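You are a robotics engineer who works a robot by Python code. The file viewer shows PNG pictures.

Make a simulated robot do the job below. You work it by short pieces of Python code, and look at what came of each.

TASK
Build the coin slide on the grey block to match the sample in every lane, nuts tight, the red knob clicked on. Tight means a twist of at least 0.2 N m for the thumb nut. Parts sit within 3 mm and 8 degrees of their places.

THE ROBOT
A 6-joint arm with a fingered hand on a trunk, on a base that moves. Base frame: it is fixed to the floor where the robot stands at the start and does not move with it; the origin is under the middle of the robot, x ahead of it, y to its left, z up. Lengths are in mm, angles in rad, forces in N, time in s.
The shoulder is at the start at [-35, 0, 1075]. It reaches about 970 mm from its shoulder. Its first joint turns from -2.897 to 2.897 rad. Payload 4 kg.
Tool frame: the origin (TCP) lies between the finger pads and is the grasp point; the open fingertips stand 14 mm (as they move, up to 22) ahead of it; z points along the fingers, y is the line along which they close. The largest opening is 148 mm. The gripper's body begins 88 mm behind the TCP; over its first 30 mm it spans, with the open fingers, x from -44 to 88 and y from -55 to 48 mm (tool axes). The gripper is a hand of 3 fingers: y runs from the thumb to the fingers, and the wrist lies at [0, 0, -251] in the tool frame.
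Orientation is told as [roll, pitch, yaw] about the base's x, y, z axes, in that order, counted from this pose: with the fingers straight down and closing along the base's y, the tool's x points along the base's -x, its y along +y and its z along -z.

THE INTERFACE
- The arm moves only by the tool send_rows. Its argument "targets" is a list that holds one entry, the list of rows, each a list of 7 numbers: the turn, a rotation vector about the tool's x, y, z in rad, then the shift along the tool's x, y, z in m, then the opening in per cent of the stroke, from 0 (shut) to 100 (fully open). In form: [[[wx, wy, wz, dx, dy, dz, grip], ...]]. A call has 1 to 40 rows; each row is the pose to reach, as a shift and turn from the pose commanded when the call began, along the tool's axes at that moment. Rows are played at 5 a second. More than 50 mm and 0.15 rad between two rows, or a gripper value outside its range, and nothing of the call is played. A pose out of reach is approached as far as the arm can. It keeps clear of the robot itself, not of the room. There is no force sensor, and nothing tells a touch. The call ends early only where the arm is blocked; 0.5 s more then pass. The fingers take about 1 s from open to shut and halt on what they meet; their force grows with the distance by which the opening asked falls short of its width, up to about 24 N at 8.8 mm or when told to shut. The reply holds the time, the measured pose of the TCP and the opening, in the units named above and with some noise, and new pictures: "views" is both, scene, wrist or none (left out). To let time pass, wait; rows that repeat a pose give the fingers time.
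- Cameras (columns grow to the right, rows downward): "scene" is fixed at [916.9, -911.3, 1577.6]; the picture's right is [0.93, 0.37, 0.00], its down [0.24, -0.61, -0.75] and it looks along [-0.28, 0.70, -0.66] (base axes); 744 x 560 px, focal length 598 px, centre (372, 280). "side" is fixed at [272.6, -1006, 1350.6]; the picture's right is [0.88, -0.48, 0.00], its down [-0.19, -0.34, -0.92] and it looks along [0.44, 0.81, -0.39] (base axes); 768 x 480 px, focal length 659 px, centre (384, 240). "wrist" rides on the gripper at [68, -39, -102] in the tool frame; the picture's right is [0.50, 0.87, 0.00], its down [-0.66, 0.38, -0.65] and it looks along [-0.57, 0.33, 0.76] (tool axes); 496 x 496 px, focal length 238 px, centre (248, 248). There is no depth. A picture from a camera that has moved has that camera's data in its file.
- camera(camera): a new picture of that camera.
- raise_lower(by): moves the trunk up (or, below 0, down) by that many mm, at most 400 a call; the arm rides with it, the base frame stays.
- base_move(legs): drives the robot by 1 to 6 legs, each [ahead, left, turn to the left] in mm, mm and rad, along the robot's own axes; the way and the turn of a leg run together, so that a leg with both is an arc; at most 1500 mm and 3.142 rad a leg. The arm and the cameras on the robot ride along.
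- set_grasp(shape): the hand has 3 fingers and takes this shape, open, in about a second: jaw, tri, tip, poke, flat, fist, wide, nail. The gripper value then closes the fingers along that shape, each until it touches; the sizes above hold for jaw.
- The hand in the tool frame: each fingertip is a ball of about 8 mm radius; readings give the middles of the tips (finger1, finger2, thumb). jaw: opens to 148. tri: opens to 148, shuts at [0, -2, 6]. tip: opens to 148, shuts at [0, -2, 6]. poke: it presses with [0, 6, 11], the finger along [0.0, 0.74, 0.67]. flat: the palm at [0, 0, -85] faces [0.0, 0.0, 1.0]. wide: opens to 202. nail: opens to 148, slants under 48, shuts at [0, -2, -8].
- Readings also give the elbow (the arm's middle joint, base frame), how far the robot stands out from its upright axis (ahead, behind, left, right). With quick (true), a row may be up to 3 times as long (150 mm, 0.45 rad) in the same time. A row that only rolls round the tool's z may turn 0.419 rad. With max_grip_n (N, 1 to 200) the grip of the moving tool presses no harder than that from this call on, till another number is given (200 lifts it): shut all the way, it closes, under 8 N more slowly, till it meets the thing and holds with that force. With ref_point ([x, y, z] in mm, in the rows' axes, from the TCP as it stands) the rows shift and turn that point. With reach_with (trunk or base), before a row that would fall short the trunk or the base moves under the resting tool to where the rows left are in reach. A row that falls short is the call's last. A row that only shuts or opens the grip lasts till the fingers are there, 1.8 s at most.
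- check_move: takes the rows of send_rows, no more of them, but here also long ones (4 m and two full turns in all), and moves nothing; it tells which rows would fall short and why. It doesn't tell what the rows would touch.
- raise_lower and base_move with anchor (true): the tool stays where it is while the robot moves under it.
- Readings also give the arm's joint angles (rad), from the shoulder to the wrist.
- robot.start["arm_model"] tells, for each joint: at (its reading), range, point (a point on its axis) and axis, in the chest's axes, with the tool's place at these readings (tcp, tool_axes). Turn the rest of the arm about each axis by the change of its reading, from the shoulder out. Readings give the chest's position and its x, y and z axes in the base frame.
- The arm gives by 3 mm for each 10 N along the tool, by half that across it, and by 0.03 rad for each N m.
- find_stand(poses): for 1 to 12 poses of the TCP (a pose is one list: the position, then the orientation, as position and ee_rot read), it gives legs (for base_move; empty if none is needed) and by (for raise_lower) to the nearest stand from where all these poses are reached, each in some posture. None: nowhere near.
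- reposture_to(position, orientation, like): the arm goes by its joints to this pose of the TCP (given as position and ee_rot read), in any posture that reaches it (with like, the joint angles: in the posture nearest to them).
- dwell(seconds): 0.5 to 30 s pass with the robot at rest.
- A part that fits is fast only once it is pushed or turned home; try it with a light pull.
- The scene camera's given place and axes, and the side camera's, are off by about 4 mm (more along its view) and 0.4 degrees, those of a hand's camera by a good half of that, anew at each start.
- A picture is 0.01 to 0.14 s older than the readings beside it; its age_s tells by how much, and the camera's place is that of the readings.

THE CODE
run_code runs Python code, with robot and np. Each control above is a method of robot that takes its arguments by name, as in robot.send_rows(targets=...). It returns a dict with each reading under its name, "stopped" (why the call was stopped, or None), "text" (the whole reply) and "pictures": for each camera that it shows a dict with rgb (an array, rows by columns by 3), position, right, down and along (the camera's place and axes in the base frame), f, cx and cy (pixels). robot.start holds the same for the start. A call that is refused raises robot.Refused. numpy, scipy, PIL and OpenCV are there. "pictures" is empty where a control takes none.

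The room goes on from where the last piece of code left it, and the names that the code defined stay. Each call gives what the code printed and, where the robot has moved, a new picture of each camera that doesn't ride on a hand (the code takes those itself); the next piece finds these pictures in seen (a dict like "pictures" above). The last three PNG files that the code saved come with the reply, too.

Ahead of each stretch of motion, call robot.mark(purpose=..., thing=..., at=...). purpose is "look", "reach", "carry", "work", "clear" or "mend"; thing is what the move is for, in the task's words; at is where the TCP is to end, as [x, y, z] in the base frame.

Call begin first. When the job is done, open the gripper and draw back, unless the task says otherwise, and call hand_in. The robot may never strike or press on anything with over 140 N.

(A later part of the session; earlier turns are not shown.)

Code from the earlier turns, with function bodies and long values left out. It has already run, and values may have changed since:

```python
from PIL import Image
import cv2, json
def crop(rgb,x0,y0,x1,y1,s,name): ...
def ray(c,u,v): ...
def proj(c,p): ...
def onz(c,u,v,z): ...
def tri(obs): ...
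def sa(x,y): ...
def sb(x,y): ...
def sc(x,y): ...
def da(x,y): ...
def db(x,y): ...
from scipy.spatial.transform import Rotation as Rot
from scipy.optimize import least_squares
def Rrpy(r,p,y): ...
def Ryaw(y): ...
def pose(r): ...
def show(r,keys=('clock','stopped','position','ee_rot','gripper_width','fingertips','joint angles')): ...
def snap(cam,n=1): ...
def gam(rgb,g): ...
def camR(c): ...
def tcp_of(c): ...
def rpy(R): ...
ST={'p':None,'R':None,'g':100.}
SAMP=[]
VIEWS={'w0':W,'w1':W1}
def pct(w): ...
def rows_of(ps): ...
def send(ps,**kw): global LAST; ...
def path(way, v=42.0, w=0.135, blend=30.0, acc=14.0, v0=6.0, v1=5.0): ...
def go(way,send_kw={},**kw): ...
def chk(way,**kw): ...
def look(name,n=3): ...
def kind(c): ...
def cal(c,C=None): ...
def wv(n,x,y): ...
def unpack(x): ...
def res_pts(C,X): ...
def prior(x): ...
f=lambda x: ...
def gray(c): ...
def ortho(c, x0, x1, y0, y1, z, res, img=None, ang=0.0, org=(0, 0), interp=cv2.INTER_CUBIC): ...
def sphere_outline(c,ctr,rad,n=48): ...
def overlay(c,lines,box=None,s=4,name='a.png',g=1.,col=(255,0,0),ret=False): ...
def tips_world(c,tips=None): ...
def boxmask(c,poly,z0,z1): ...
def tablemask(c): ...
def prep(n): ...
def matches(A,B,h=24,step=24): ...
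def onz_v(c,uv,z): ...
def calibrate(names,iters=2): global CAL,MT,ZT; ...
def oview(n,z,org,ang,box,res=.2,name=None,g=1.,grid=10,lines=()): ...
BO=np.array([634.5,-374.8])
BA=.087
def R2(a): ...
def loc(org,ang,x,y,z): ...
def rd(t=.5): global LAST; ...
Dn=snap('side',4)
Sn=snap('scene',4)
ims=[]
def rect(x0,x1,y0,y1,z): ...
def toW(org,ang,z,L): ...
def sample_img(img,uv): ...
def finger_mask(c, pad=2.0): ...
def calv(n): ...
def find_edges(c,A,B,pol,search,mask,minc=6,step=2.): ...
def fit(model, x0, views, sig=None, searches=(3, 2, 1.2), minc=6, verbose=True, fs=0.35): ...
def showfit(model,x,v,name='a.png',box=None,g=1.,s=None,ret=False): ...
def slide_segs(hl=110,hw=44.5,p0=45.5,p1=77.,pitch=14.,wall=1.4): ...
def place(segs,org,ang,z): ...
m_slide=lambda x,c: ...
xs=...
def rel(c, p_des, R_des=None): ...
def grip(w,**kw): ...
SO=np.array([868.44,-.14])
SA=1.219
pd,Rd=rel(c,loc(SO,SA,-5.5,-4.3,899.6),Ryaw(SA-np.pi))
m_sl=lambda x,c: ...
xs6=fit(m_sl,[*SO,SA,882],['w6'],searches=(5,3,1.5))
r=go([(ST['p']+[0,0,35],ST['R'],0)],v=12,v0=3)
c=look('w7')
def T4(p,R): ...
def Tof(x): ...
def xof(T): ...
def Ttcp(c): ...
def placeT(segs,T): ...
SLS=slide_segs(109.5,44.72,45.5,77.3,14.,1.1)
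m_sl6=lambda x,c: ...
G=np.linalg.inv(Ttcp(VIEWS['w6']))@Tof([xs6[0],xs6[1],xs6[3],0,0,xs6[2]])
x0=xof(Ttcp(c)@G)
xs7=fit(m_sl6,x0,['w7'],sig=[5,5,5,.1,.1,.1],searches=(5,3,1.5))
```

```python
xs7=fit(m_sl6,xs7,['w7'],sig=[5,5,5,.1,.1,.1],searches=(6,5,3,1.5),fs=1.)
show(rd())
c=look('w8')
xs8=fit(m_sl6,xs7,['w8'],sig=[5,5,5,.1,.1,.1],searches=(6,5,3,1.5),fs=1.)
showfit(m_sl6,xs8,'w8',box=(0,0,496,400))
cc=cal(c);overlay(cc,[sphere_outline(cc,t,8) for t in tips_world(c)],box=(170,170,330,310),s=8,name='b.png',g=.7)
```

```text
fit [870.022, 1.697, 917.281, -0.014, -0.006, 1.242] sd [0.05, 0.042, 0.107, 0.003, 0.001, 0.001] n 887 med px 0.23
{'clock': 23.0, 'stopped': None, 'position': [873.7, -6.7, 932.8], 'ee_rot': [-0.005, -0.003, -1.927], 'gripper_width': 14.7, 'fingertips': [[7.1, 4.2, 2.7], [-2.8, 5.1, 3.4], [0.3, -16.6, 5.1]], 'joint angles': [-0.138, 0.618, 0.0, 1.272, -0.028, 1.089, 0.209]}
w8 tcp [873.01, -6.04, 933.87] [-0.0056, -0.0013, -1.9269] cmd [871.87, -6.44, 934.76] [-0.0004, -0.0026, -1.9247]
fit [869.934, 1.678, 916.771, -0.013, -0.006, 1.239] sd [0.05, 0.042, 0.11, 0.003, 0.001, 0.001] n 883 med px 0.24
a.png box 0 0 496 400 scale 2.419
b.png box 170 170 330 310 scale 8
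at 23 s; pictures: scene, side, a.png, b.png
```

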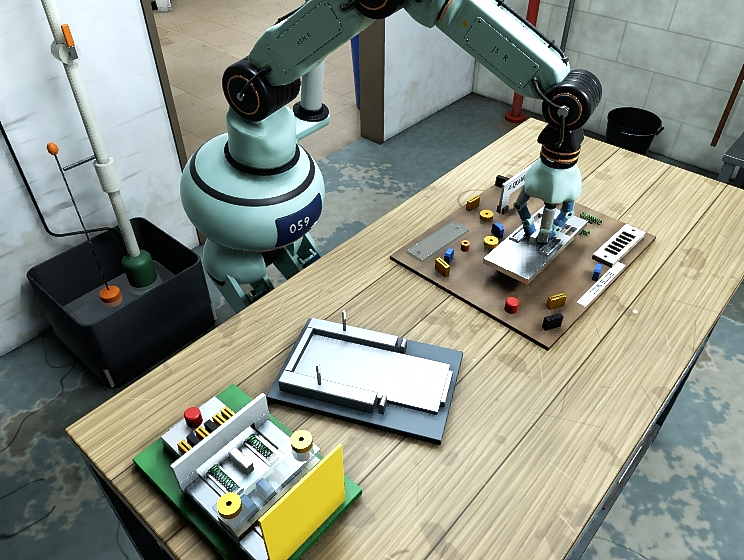

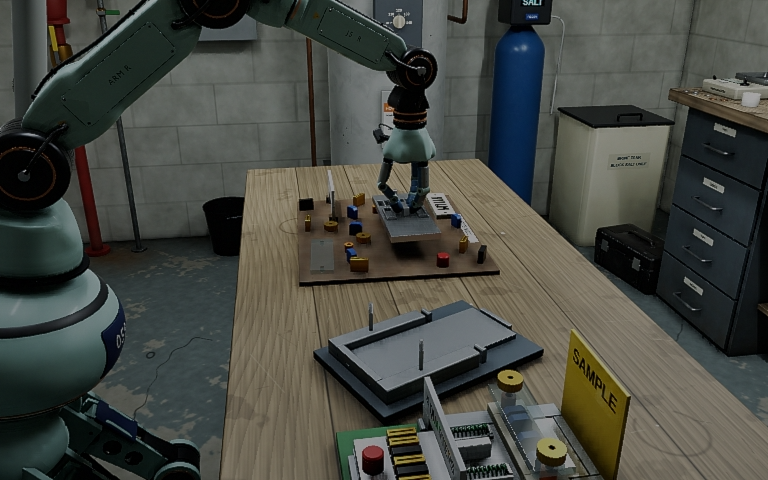

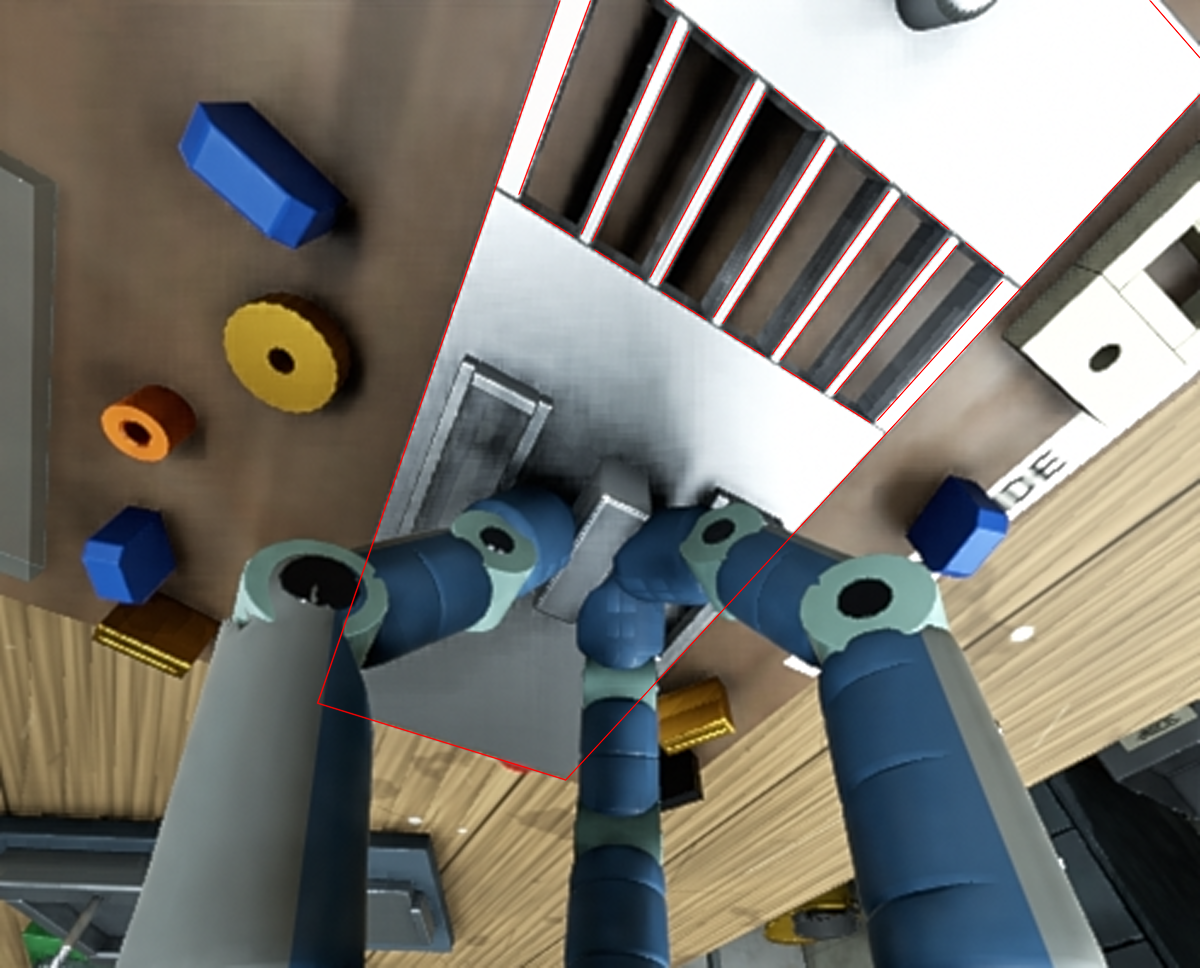

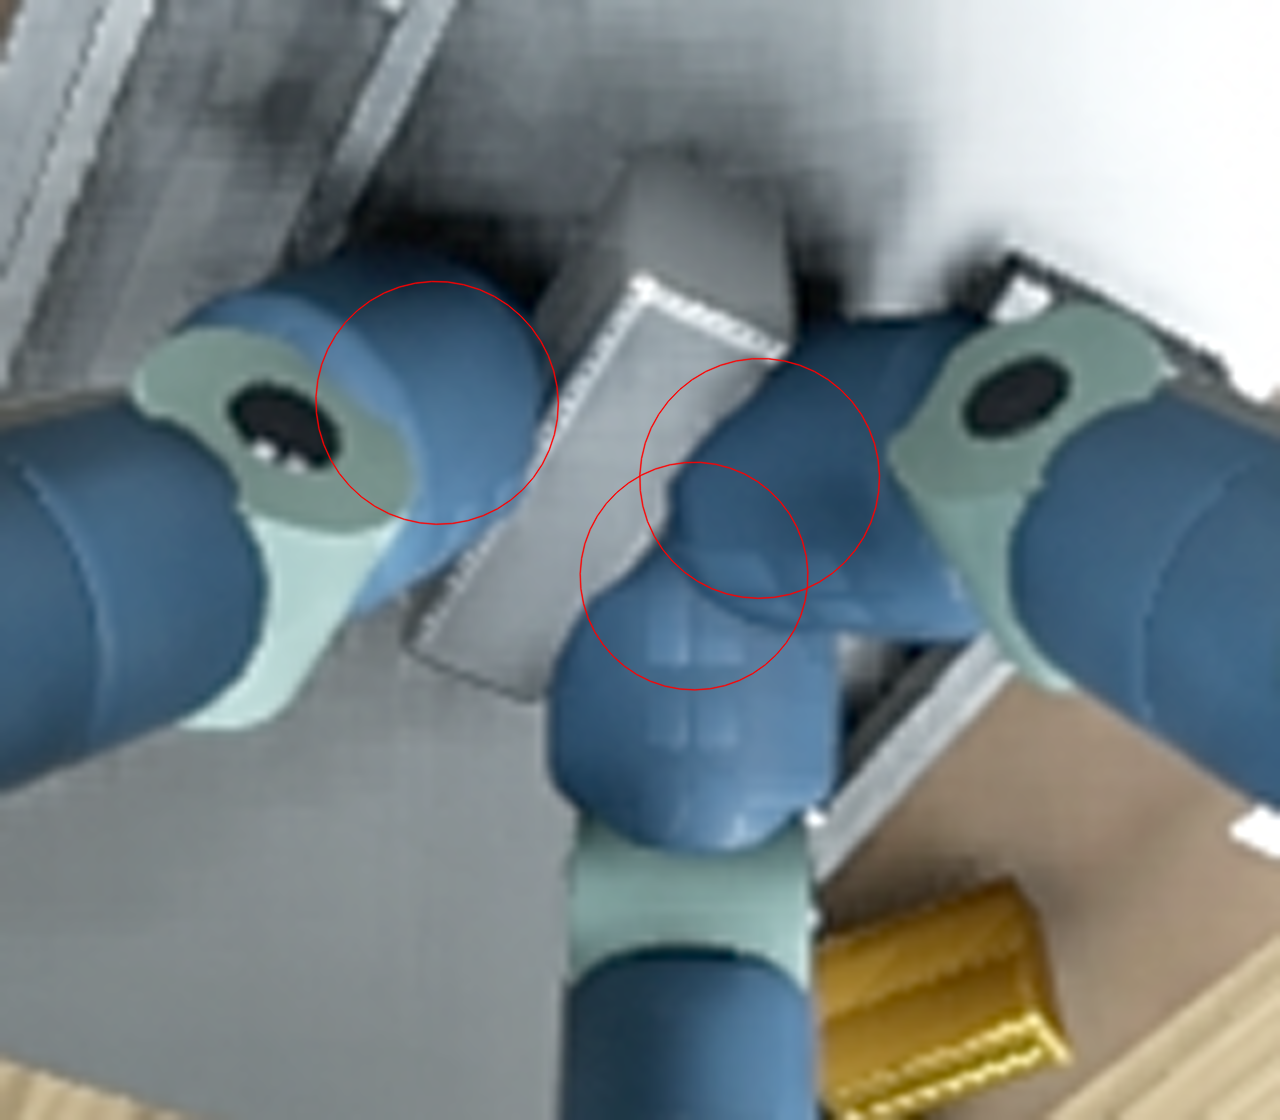

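```python
def slide_segs2(hr,hf,hw,p1,wall):
    S_=slide_segs(110,hw,45.5,p1,14.,wall)
    S_[:4]=[((-hr,-hw,0),(hf,-hw,0),0),((-hr,hw,0),(hf,hw,0),0),((hf,-hw,0),(hf,hw,0),0),((-hr,-hw,0),(-hr,hw,0),0)]
    return S_
for v,x0 in (('w4',[868.9,-.9,882,0,0,1.219]),('w5',[868.4,-.1,882,0,0,1.219]),('w6',[869.8,-1.5,881.2,0,0,1.221]),('w8',xs8)):
    x=fit(lambda x,c:placeT(slide_segs2(*x[6:]),Tof(x)),list(x0)+[110,110.5,44.7,77.3,1.1],[v],sig=[5,5,5]+([.05,.05] if v=='w8' else [0,0])+[.1,3,3,1,1,1],searches=(4,3,1.5))
# block
def block_segs(c,x):
    zr,zb,wi,wo,xr,xg0,xg1,xs,xb=x
    S_=[]
    for s in (-1,1):
        S_+=[((-55,s*wo,zr),(xg0-2,s*wo,zr),0),((xg0,s*(wi+3),zr),(xg0,s*(wo-2),zr),0),((100,s*wi,zb),(xs-3,s*wi,zb),0)]
    S_+=[((xr,-43,zr),(xr,43,zr),0),((xs,-27,zb),(xs,27,zb),0)]
    S_+=[((-65,-85,-22),(188,-85,-22),0),((-65,85,-22),(188,85,-22),0),((xb,-83,-22),(xb,83,-22),0),((xb+260,-83,-22),(xb+260,83,-22),0)]
    return S_
m_blk=lambda x,c:place(block_segs(c,x[4:]),x[:2],x[2],x[3])
for vs in (['w2'],['w3'],['w2','w3']):
    xb=fit(m_blk,[*BO,BA,896.5,0,-12,45.5,68,-50,84,92,172,-73],vs,sig=[0,3,.02,2 ,0,2,2,2,2,2,0,2,2])
showfit(m_blk,xb,'w2',box=(80,0,420,320));showfit(m_blk,xb,'w3','b.png',box=(20,100,400,320))
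```

```text
fit [869.023, -1.422, 881.238, 0.0, 0.0, 1.219, 109.751, 110.23, 44.903, 76.911, 1.416] sd [0.071, 0.121, 0.239, 0.0, 0.0, 0.0, 0.242, 0.108, 0.062, 0.09, 0.027] n 615 med px 0.1
fit [868.396, -0.107, 882.179, 0.0, 0.0, 1.219, 109.055, 110.188, 44.665, 77.375, 1.088] sd [0.033, 0.031, 0.084, 0.0, 0.0, 0.0, 0.17, 0.055, 0.032, 0.041, 0.011] n 818 med px 0.1
fit [869.634, -1.442, 881.586, 0.0, 0.0, 1.221, 109.051, 110.01, 44.56, 77.394, 0.986] sd [0.029, 0.027, 0.061, 0.0, 0.0, 0.0, 0.139, 0.048, 0.028, 0.04, 0.01] n 896 med px 0.12
fit [869.823, 1.589, 916.795, -0.014, -0.009, 1.239, 109.964, 110.065, 44.616, 77.485, 0.974] sd [0.029, 0.025, 0.092, 0.001, 0.001, 0.0, 0.366, 0.057, 0.025, 0.036, 0.009] n 901 med px 0.09
fit [634.5, -374.485, 0.088, 897.247, 0.0, -12.223, 45.285, 67.392, -50.053, 83.884, 92.0, 171.634, -73.409] sd [0.0, 0.022, 0.0, 0.068, 0.0, 1.24, 0.306, 0.041, 0.039, 0.156, 0.0, 1.581, 0.021] n 779 med px 0.19
fit [634.5, -374.358, 0.087, 897.279, 0.0, -13.84, 45.795, 67.188, -50.0, 84.07, 92.0, 174.809, -74.237] sd [0.0, 0.04, 0.0, 0.071, 0.0, 0.115, 0.067, 0.046, 2.0, 0.121, 0.0, 0.1, 0.057] n 503 med px 0.13
fit [634.5, -374.46, 0.088, 897.235, 0.0, -13.994, 45.751, 67.343, -50.044, 83.983, 92.0, 174.82, -73.449] sd [0.0, 0.018, 0.0, 0.043, 0.0, 0.102, 0.05, 0.027, 0.038, 0.114, 0.0, 0.102, 0.02] n 1271 med px 0.2
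a.png box 80 0 420 320 scale 3.438
b.png box 20 100 400 320 scale 3.158
at 23 s; pictures: a.png, b.png
```

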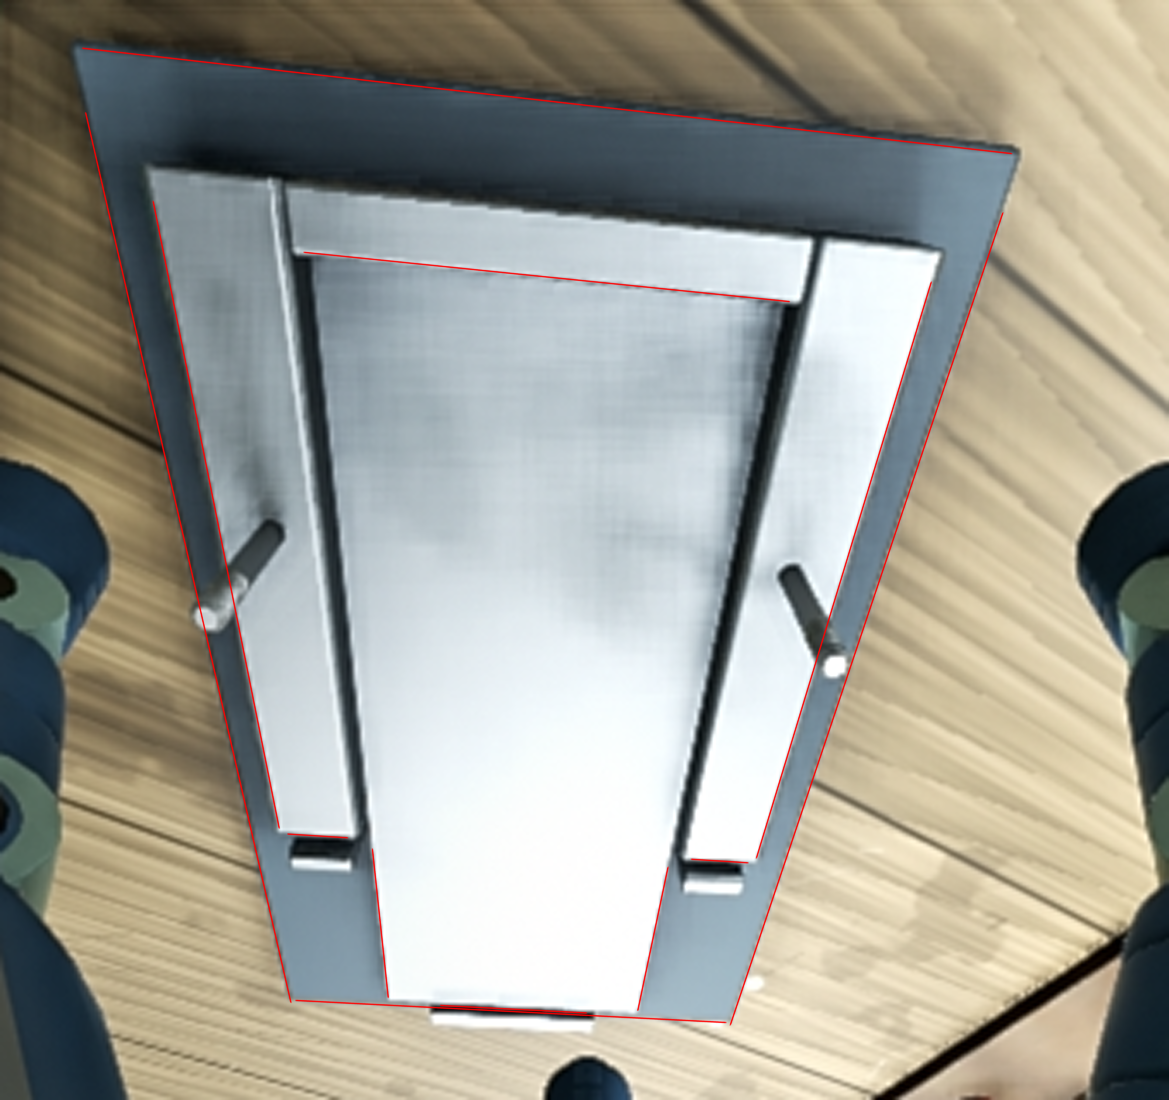

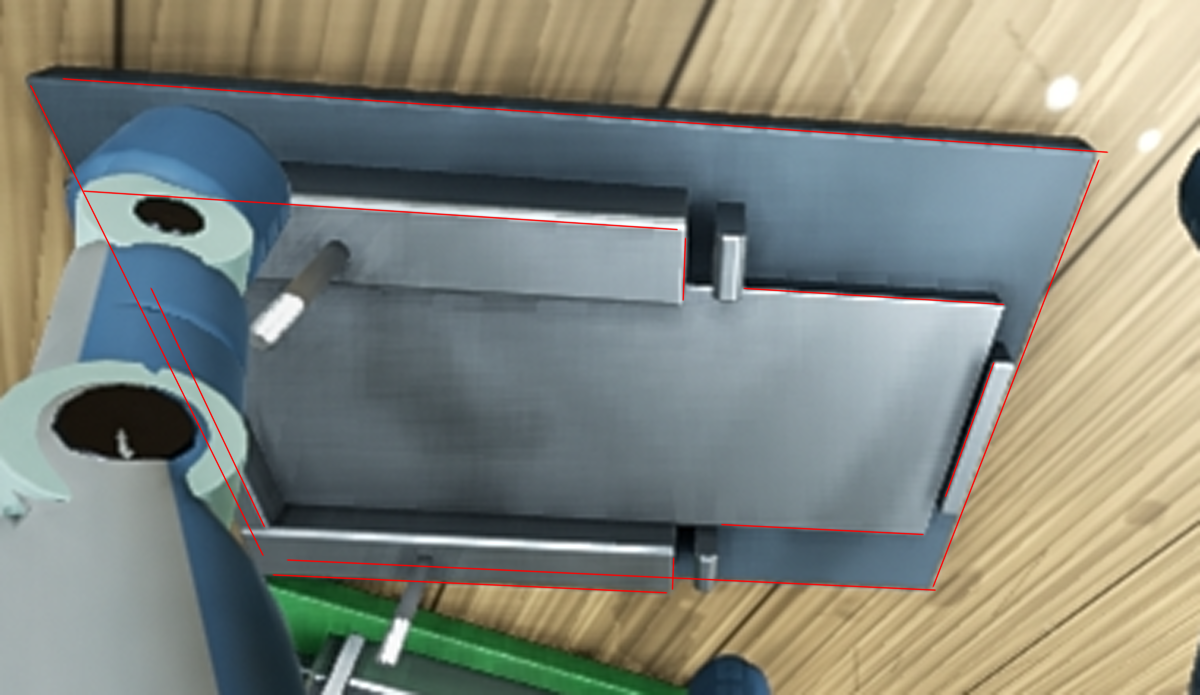

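```python
SLS=slide_segs2(109.7,110.1,44.6,77.4,1.)
xs8=fit(m_sl6,[869.823,1.589,916.795,-.014,-.009,1.239],['w8'],sig=[5,5,5,.1,.1,.1])
BO=np.array([634.5,-374.45]);BA=.0877;ZR=897.
def TB(x,y,z,a=0.): return Tof([*loc(BO,BA,x,y,z),0,0,BA+a])
def cmd_for(c,T_now,T_want):
    # commanded pose that moves a held thing from T_now (seen in c) to T_want
    D=T_want@np.linalg.inv(T_now);T=D@Ttcp(c);return rel(c,T[:3,3],T[:3,:3])
def target_for(c,T_now,T_want):
    T=T_want@np.linalg.inv(T_now)@Ttcp(c);return T[:3,3],T[:3,:3]
G=np.linalg.inv(Ttcp(VIEWS['w8']))@Tof(xs8)
pd,Rd=target_for(VIEWS['w8'],Tof(xs8),TB(60.9,0,914));print(pd,np.round(rpy(Rd),3).tolist())
way=[(ST['p']+[-10,-20,48],ST['R'],0),(pd+[0,0,54],Rd,0),(pd,Rd,0)]
chk(way,v=30,w=.1,acc=7,blend=18,v0=4,v1=3)
r=go(way,v=30,w=.1,acc=7,blend=18,v0=4,v1=3);show(r)
c=look('w9')
xs9=fit(m_sl6,xof(Ttcp(c)@G),['w9'],sig=[5,5,5,.1,.1,.1],searches=(4,3,1.5))
showfit(m_sl6,xs9,'w9',box=(0,0,496,420))
```

```text
fit [869.816, 1.625, 916.889, -0.014, -0.008, 1.239] sd [0.019, 0.016, 0.044, 0.001, 0.001, 0.0] n 891 med px 0.11
[ 689.6 -375.4  931. ] [-0.019, -0.01, -3.078]
22 every row is in reach
fingertips at the last pose, as now bent (base frame): [[697.0, -380.0, 929.0], [687.0, -381.0, 927.0], [689.0, -359.0, 927.0]]
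{'clock': 27.8, 'stopped': None, 'position': [689.3, -377.0, 931.0], 'ee_rot': [-0.016, -0.011, -3.077], 'gripper_width': 14.3, 'fingertips': [[6.1, 5.0, 1.7], [-3.7, 5.1, 5.5], [0.3, -16.6, 5.1]], 'joint angles': [0.567, 0.709, 0.0, 1.152, 0.099, 1.161, 0.606]}
w9 tcp [688.52, -376.35, 931.58] [-0.0161, -0.0131, -3.0751] cmd [689.62, -375.38, 930.95] [-0.0194, -0.0096, -3.0781]
fit [694.034, -368.23, 910.178, -0.163, -0.012, 0.058] sd [0.036, 0.03, 0.066, 0.002, 0.001, 0.001] n 732 med px 0.31
a.png box 0 0 496 420 scale 2.419
at 28 s; pictures: scene, side, a.png
```

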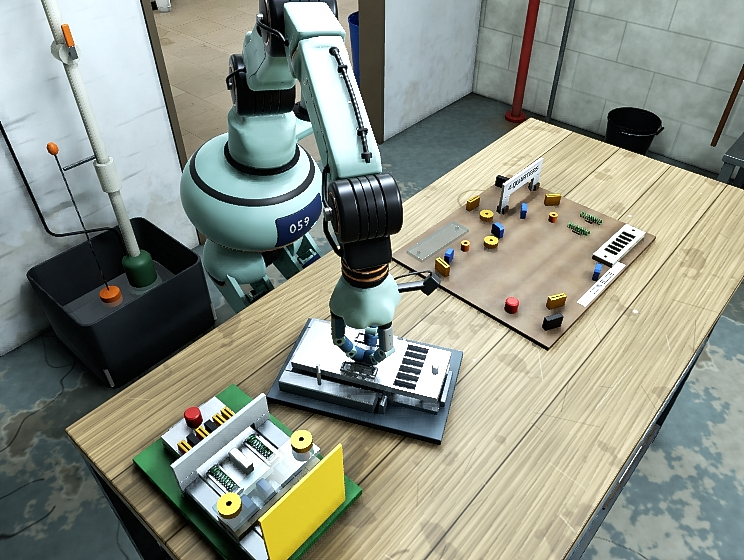

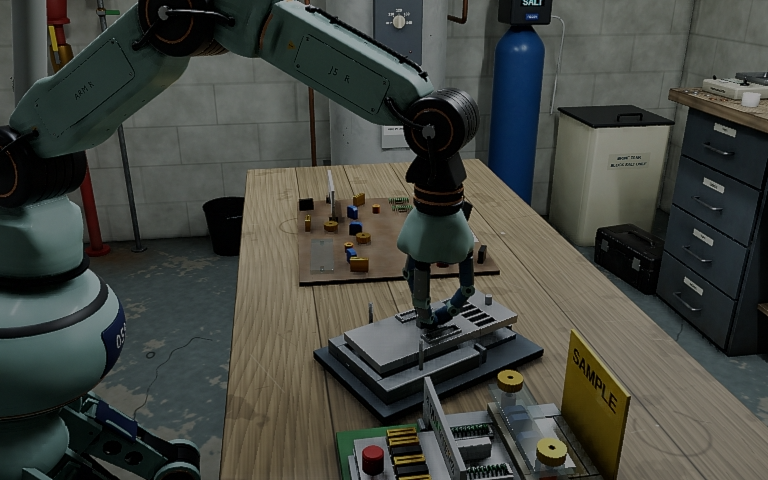

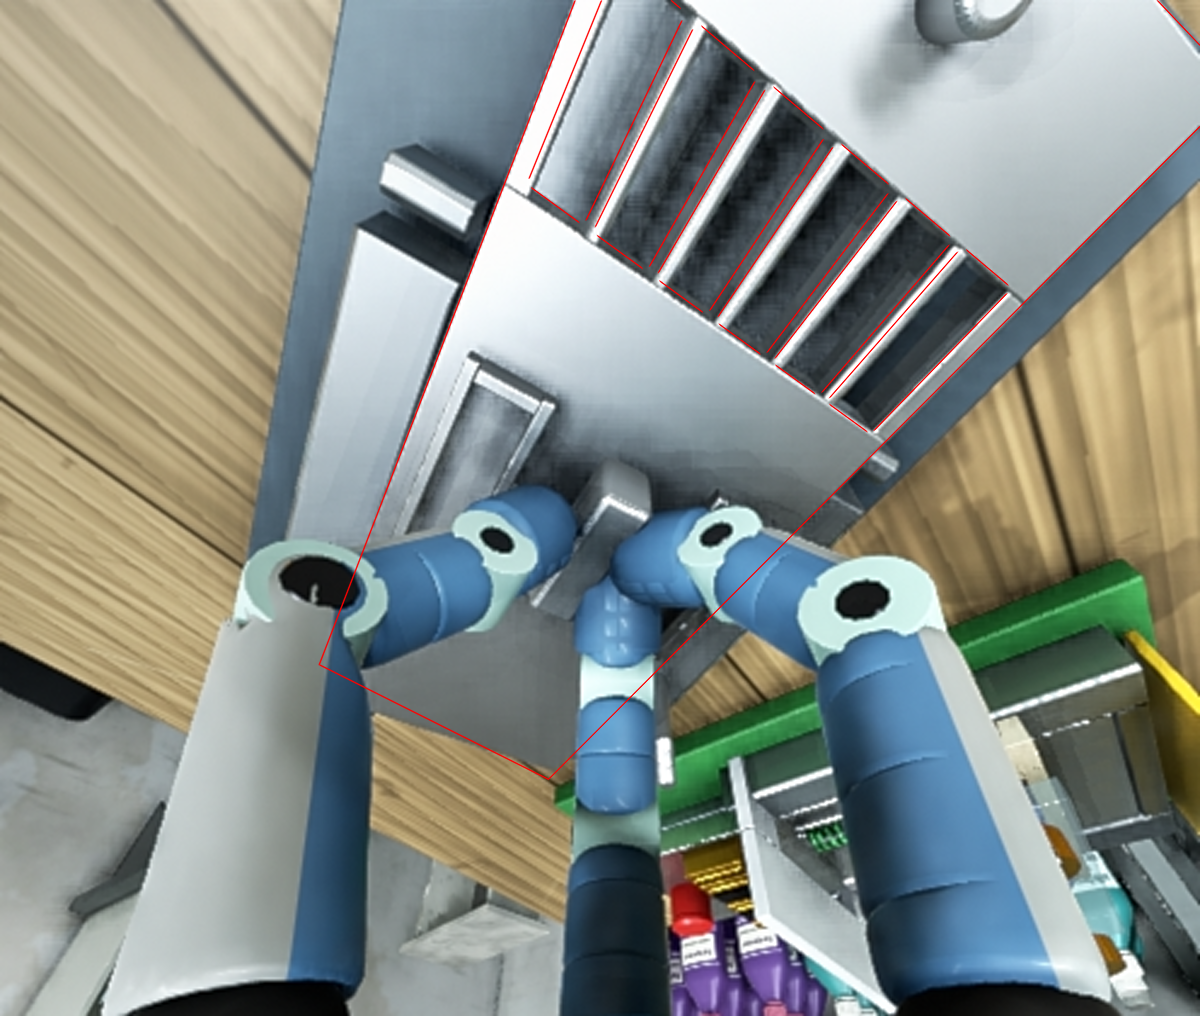

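```python
def slide_segs3(hr=109.7,hf=110.1,hw=44.6,p0=45.5,p1=77.4,wall=1.05):
    S_=[((-hr,-hw,0),(hf,-hw,0),0),((-hr,hw,0),(hf,hw,0),0),((hf,-hw,0),(hf,hw,0),0),((-hr,-hw,0),(-hr,hw,0),0)]
    for i in range(6):
        a,b=(i-3)*14+wall,(i-2)*14-wall
        S_+=[((p0+1,a,0),(p1-1,a,0),1),((p0+1,b,0),(p1-1,b,0),-1),((p0,a+1,0),(p0,b-1,0),-1),((p1,a+1,0),(p1,b-1,0),1)]
    return S_
SLS=slide_segs3()
def pnp(v,L,uv,x0,sig):
    c=calv(v);L=np.array(L,float);x0=np.array(x0,float)
    s=least_squares(lambda x:np.r_[(proj(c,L@Tof(x)[:3,:3].T+x[:3])-uv).ravel(),(x-x0)/sig],x0);return s.x
x0=xof(Ttcp(c)@G)
x1=pnp('w9',[(45.5,44.6,0),(45.5,-44.6,0),(77.4,-44.6,0),(77.4,28,0),(77.4,0,0),(45.5,0,0)],np.array([(505,185),(886,440),(1023,302),(701,22),(843,147),(721,322)])/2.419,x0,[3,3,3,.05,.05,.1])
print(np.round(x1,3).tolist())
xs9=fit(m_sl6,x1,['w9'],sig=[5,5,5,.1,.1,.1],searches=(3,2,1.2))
showfit(m_sl6,xs9,'w9',box=(0,0,496,420))
BLK9=[((-40,68.2,0),(82,68.2,0),0),((84,49,0),(84,66,0),0),((0,85,-22),(130,85,-22),0),((50,-85,-22),(180,-85,-22),0)]
m_b=lambda x,c:placeT(BLK9,Tof(x))
showfit(m_b,xof(TB(0,0,ZR)),'w9','b.png',box=(80,0,496,300))
print('slide in block frame',np.round(xof(np.linalg.inv(TB(0,0,0))@Tof(xs9)),4).tolist())
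```

```text
[693.996, -370.194, 912.752, -0.02, -0.01, 0.063]
fit [694.071, -369.762, 913.824, -0.013, -0.014, 0.06] sd [0.017, 0.023, 0.062, 0.002, 0.001, 0.0] n 882 med px 0.34
a.png box 0 0 496 420 scale 2.419
b.png box 80 0 496 300 scale 2.885
slide in block frame [59.7527, -0.5478, 913.824, -0.0129, -0.0142, -0.0275]
at 28 s; pictures: a.png, b.png
```

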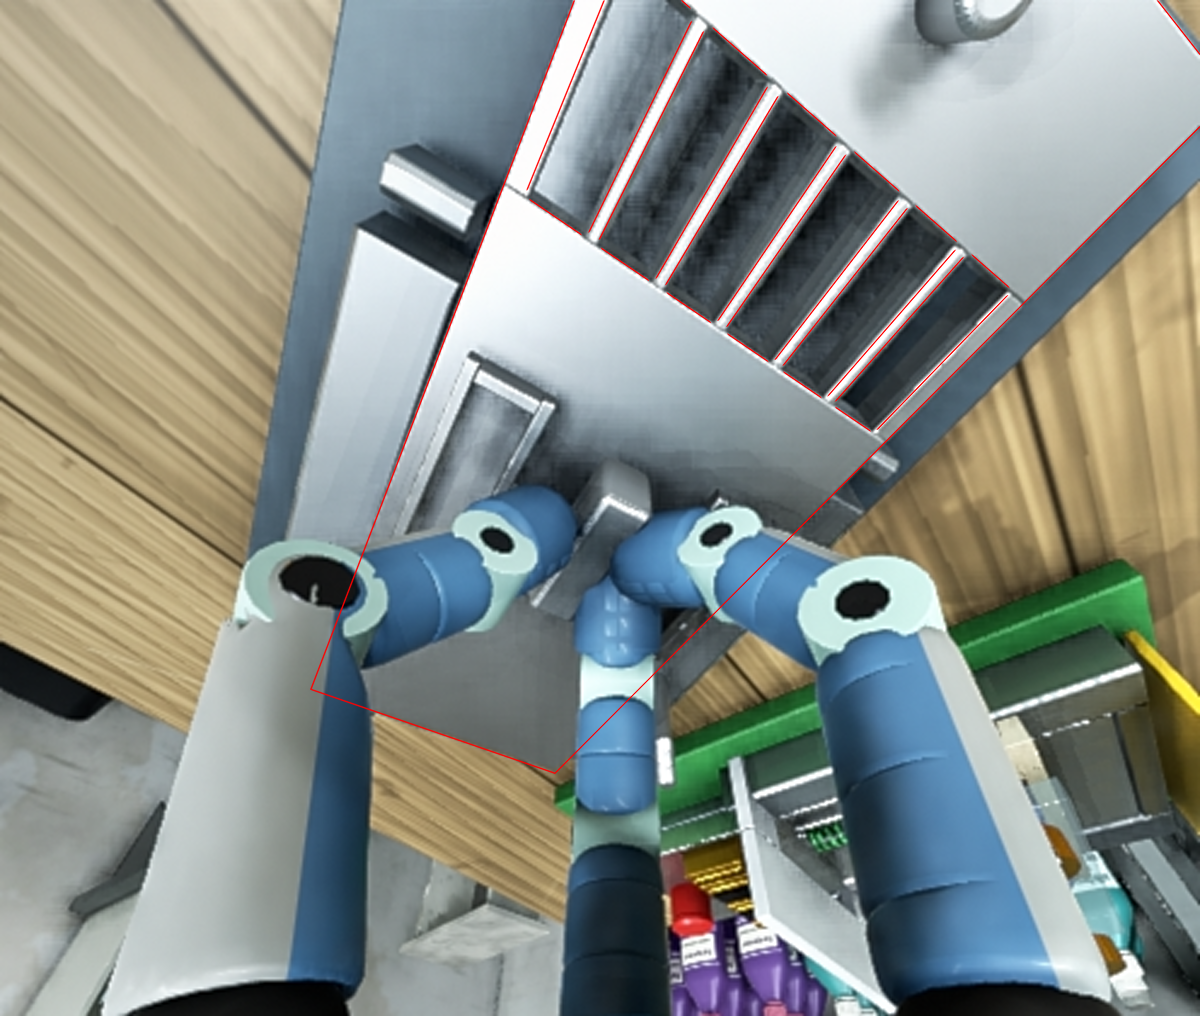

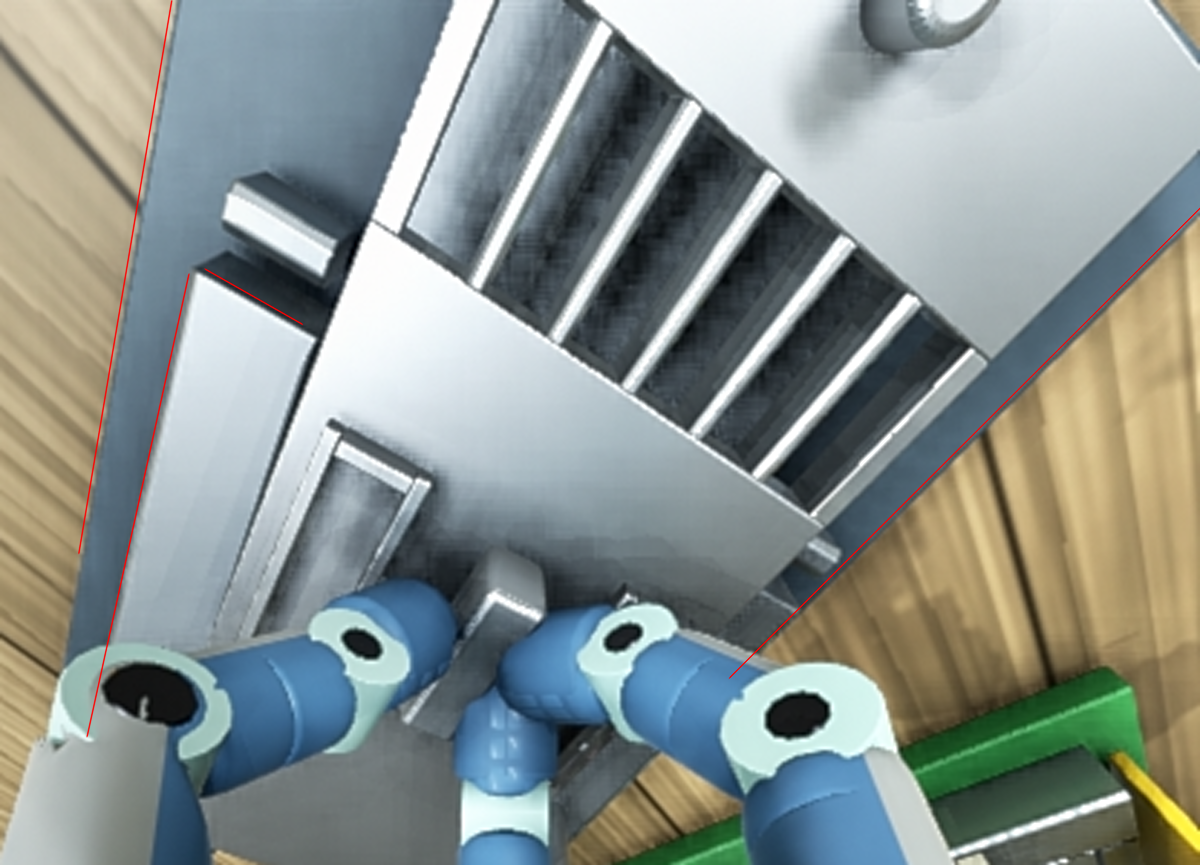

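```python
def anchored(v,segs,T,sig=(.8,.8,.8,.0015,.0015,.0015),**kw):
    # corrects the noisy place of a picture by edges whose place is known
    c=calv(v) if not (isinstance(v,dict) and 'raw' in v) else v;o=c['position']
    def D(x): 
        R=Rot.from_rotvec(x[3:]).as_matrix();return T4(o-R@o+x[:3],R)
    x=fit(lambda x,c:placeT(segs,D(x)@T),np.zeros(6),[c],sig=sig,**kw)
    Di=np.linalg.inv(D(x));d=dict(c);d['position']=Di[:3,:3]@o+Di[:3,3]
    for k in ('right','down','along'): d[k]=Di[:3,:3]@c[k]
    d['Di']=Di
    return d
BLK9=[((-40,67.6,0),(82,67.6,0),0),((84,49,0),(84,66,0),0),((0,85,-22),(130,85,-22),0),((60,-85,-22),(180,-85,-22),0),((84,49,-22),(84,66,-22),0)]
a9=anchored('w9',BLK9,TB(0,0,ZR),searches=(4,2,1.2))
x=fit(m_sl6,xof(a9['Di']@Tof(xs9)),[a9],sig=[5,5,5,.1,.1,.1])
print('slide in block frame',np.round(xof(np.linalg.inv(TB(0,0,0))@Tof(x)),4).tolist())
Dn=snap('side',4);Sn=snap('scene',4)
def slide_fix(c):
    hr,hf,hw=109.7,110.1,44.6
    S_=[((-hr,-hw,0),(-75,-hw,0),0),((-40,-hw,0),(hf,-hw,0),0),((-hr,-hw,0),(-hr,hw,0),0)]
    if kind(c)=='side': S_+=[((-hr,hw,0),(-40,hw,0),0),((70,hw,0),(hf,hw,0),0),((hf,-hw,0),(hf,-5,0),0),((-hr,-hw,-12),(-75,-hw,-12),0),((-hr,-hw,-12),(-hr,hw,-12),0),((50,-hw,-12),(hf,-hw,-12),0),((hf,-hw,0),(hf,-hw,-12),0)]
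    else: S_+=[((hf,-hw,0),(hf,hw,0),0),((50,hw,0),(hf,hw,0),0),((50,-hw,-12),(hf,-hw,-12),0)]+[s for s in SLS[4:]]
    return S_
BLKF=[((-73.5,-85,-22),(186.5,-85,-22),0),((186.5,-85,-22),(186.5,85,-22),0),((-73.5,-85,-22),(-73.5,85,-22),0),((130,85,-22),(186.5,85,-22),0),((-58,-67.6,0),(82,-67.6,0),0),((-58,-68,-22),(82,-68,-22),0)]
aS=anchored(Sn,BLKF,TB(0,0,ZR),sig=(1,1,1,.0003,.0003,.0003));aD=anchored(Dn,[s for i,s in enumerate(BLKF) if i not in (1,3)],TB(0,0,ZR),sig=(1,1,1,.0003,.0003,.0003))
mj=lambda x,c:placeT(SLS if kind(c)=='wrist' else slide_fix(c),Tof(x))
for vs in ([aS,aD],[a9,aS,aD]):
    xj=fit(mj,x,vs,sig=[5,5,5,.1,.1,.1],searches=(2,1.5,1.))
    print('slide in block frame',np.round(xof(np.linalg.inv(TB(0,0,0))@Tof(xj)),4).tolist())
mm=lambda x,c:mj(x,c)+placeT(BLKF,TB(0,0,ZR))
showfit(mm,xj,aS,'a.png',box=(260,300,470,450));showfit(mm,xj,aD,'b.png',box=(305,285,550,425),g=.7)
```

```text
fit [-0.696, 0.731, 0.086, -0.009, 0.002, 0.001] sd [0.177, 0.202, 0.082, 0.001, 0.001, 0.001] n 292 med px 0.09
fit [694.95, -369.361, 913.275, -0.004, -0.017, 0.059] sd [0.017, 0.023, 0.061, 0.002, 0.001, 0.0] n 887 med px 0.34
slide in block frame [60.6636, -0.2248, 913.2748, -0.0037, -0.0167, -0.0287]
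fit [0.664, 11.165, -13.83, -0.0, -0.0, 0.004] sd [0.585, 0.433, 0.49, 0.0, 0.0, 0.001] n 278 med px 0.21
fit [23.209, 42.589, -36.698, -0.0, -0.0, 0.0] sd [1.183, 2.155, 1.842, 0.0, 0.0, 0.001] n 219 med px 0.11
fit [693.515, -370.968, 919.163, 0.03, -0.004, 0.055] sd [0.129, 0.456, 0.419, 0.004, 0.004, 0.003] n 339 med px 0.29
slide in block frame [59.093, -1.7009, 919.1627, 0.0305, -0.0044, -0.0331]
fit [694.944, -369.34, 913.374, -0.008, -0.015, 0.06] sd [0.016, 0.022, 0.069, 0.002, 0.001, 0.0] n 1149 med px 0.42
slide in block frame [60.659, -0.2042, 913.3743, -0.0083, -0.015, -0.0281]
a.png box 260 300 470 450 scale 5.714
b.png box 305 285 550 425 scale 4.898
at 28 s; pictures: a.png, b.png
```

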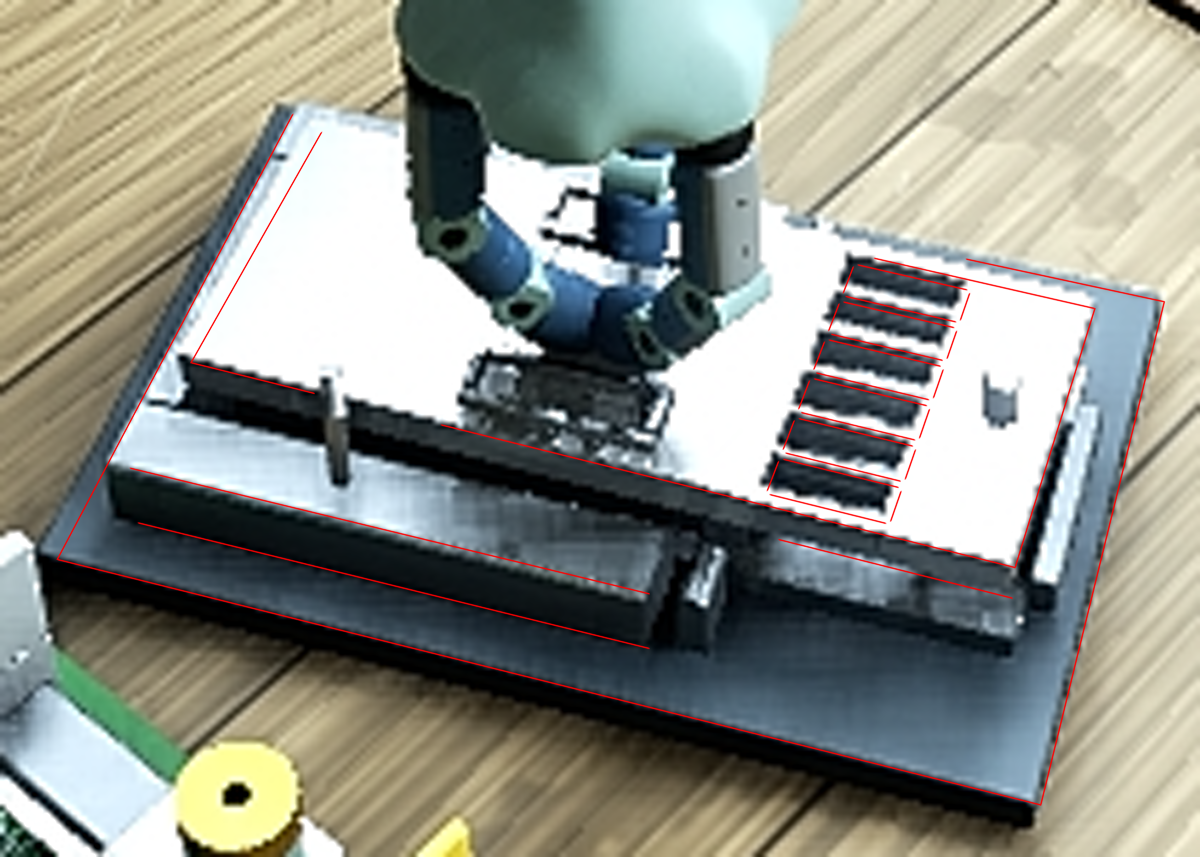

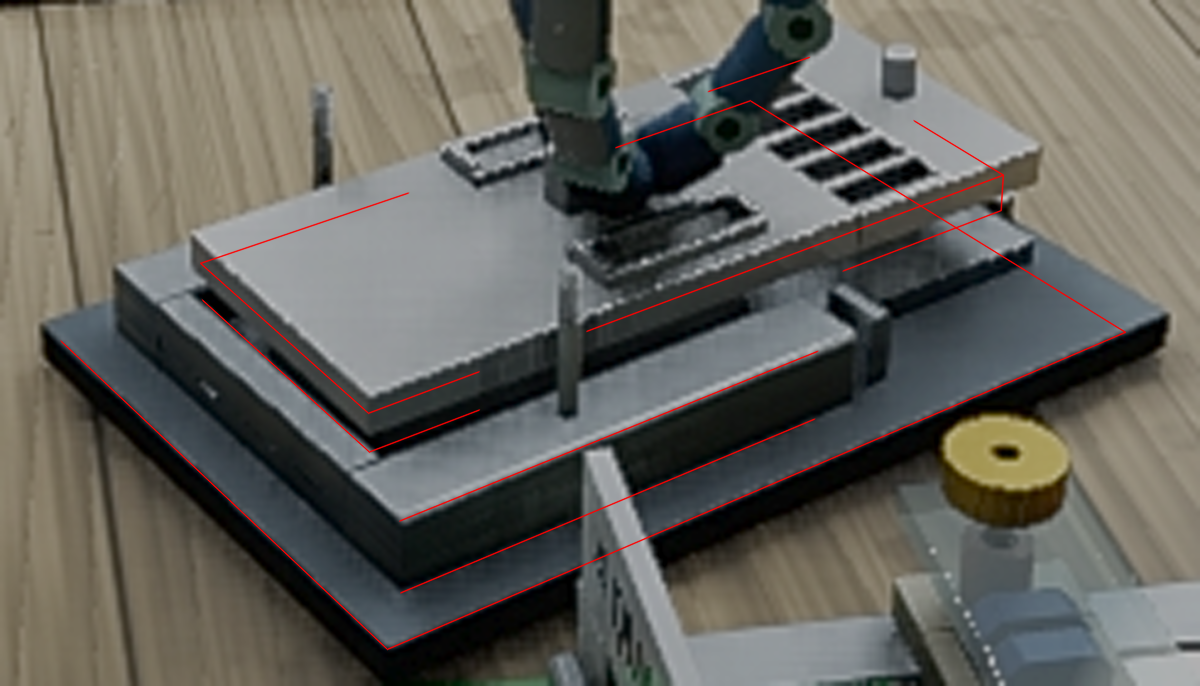

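```python
def fit(model,x0,views,sig=None,searches=(3,2,1.2),minc=6,verbose=True,fs=.4,wt=.35,xstart=None):
    x0=np.array(x0,float);x=x0.copy() if xstart is None else np.array(xstart,float);cs=[calv(v) if not (isinstance(v,dict) and 'raw' in v) else v for v in views];ms=[finger_mask(c) for c in cs]
    sig=np.full(len(x),10.) if sig is None else np.array(sig,float);free=sig>0
    for se in searches:
        E=[[find_edges(c,np.array(A,float),np.array(B,float),pol,se,m,minc) if pol is not None else np.zeros((0,2)) for A,B,pol in model(x,c)] for c,m in zip(cs,ms)]
        sc_=max(fs,se/3.5)
        def raw(y):
            xx=x.copy();xx[free]=y;o=[np.zeros(0)]
            for c,Es in zip(cs,E):
                sg=model(xx,c);a=proj(c,np.array([s[0] for s in sg]));b=proj(c,np.array([s[1] for s in sg]));t=b-a;t/=np.linalg.norm(t,axis=1)[:,None]+1e-9
                for i,e in enumerate(Es):
                    if len(e): o.append((e-a[i])@[-t[i,1],t[i,0]])
            return np.concatenate(o)
        def f(y):
            r=raw(y)/sc_;return np.r_[wt*sc_/fs*np.sign(r)*np.sqrt(np.log1p(r*r)),(y-x0[free])/sig[free]]
        s=least_squares(f,x[free],x_scale=np.minimum(sig[free],1));x[free]=s.x
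    sd=np.zeros(len(x));sd[free]=np.sqrt(np.diag(np.linalg.pinv(s.jac.T@s.jac)));rr=raw(s.x)
    fit.info=dict(sd=sd,n=len(rr),med=float(np.median(abs(rr))) if len(rr) else 9,inl=int((abs(rr)<.5).sum()))
    if verbose: print('fit',np.round(x,3).tolist(),'sd',np.round(sd,3).tolist(),'n',len(rr),'med px',round(fit.info['med'],2))
    return x
a9=anchored('w9',BLK9,TB(0,0,ZR),searches=(4,2,1.2))
x=fit(m_sl6,xof(a9['Di']@Tof(xs9)),[a9],sig=[5,5,5,.1,.1,.1])
print('slide in block frame',np.round(xof(np.linalg.inv(TB(0,0,0))@Tof(x)),4).tolist())
aS=anchored(Sn,BLKF,TB(0,0,ZR),sig=(.4,.4,.4,.0003,.0003,.0003));aD=anchored(Dn,[s for i,s in enumerate(BLKF) if i not in (1,3)],TB(0,0,ZR),sig=(.4,.4,.4,.0003,.0003,.0003))
for vs in ([aS,aD],[a9,aS,aD]):
    xj=fit(mj,x,vs,sig=[5,5,5,.1,.1,.1],searches=(2,1.5,1.))
    print('slide in block frame',np.round(xof(np.linalg.inv(TB(0,0,0))@Tof(xj)),4).tolist())
showfit(mm,xj,aS,'a.png',box=(260,300,470,450));showfit(mm,xj,aD,'b.png',box=(305,285,550,425),g=.7)
```

```text
fit [-0.655, -0.658, 0.569, -0.002, 0.001, 0.0] sd [0.24, 0.258, 0.15, 0.001, 0.001, 0.001] n 282 med px 0.13
fit [694.8, -368.908, 913.131, -0.012, -0.015, 0.06] sd [0.044, 0.061, 0.155, 0.004, 0.002, 0.001] n 889 med px 0.35
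slide in block frame [60.554, 0.2393, 913.1307, -0.0117, -0.0148, -0.0278]
fit [-0.035, 0.138, 0.217, 0.0, 0.0, 0.0] sd [0.29, 0.306, 0.348, 0.0, 0.0, 0.0] n 285 med px 0.42
fit [0.07, 0.279, 0.318, 0.0, -0.0, 0.0] sd [0.29, 0.33, 0.307, 0.0, 0.0, 0.0] n 211 med px 0.29
fit [695.161, -368.596, 913.622, 0.013, -0.011, 0.064] sd [0.258, 0.398, 0.356, 0.004, 0.003, 0.004] n 456 med px 0.25
slide in block frame [60.9405, 0.5182, 913.6215, 0.0131, -0.0108, -0.024]
fit [694.81, -368.928, 913.581, -0.003, -0.013, 0.06] sd [0.04, 0.056, 0.128, 0.003, 0.001, 0.001] n 1309 med px 0.37
slide in block frame [60.5618, 0.2179, 913.5806, -0.0029, -0.0133, -0.0275]
a.png box 260 300 470 450 scale 5.714
b.png box 305 285 550 425 scale 4.898
at 28 s; pictures: a.png, b.png
```

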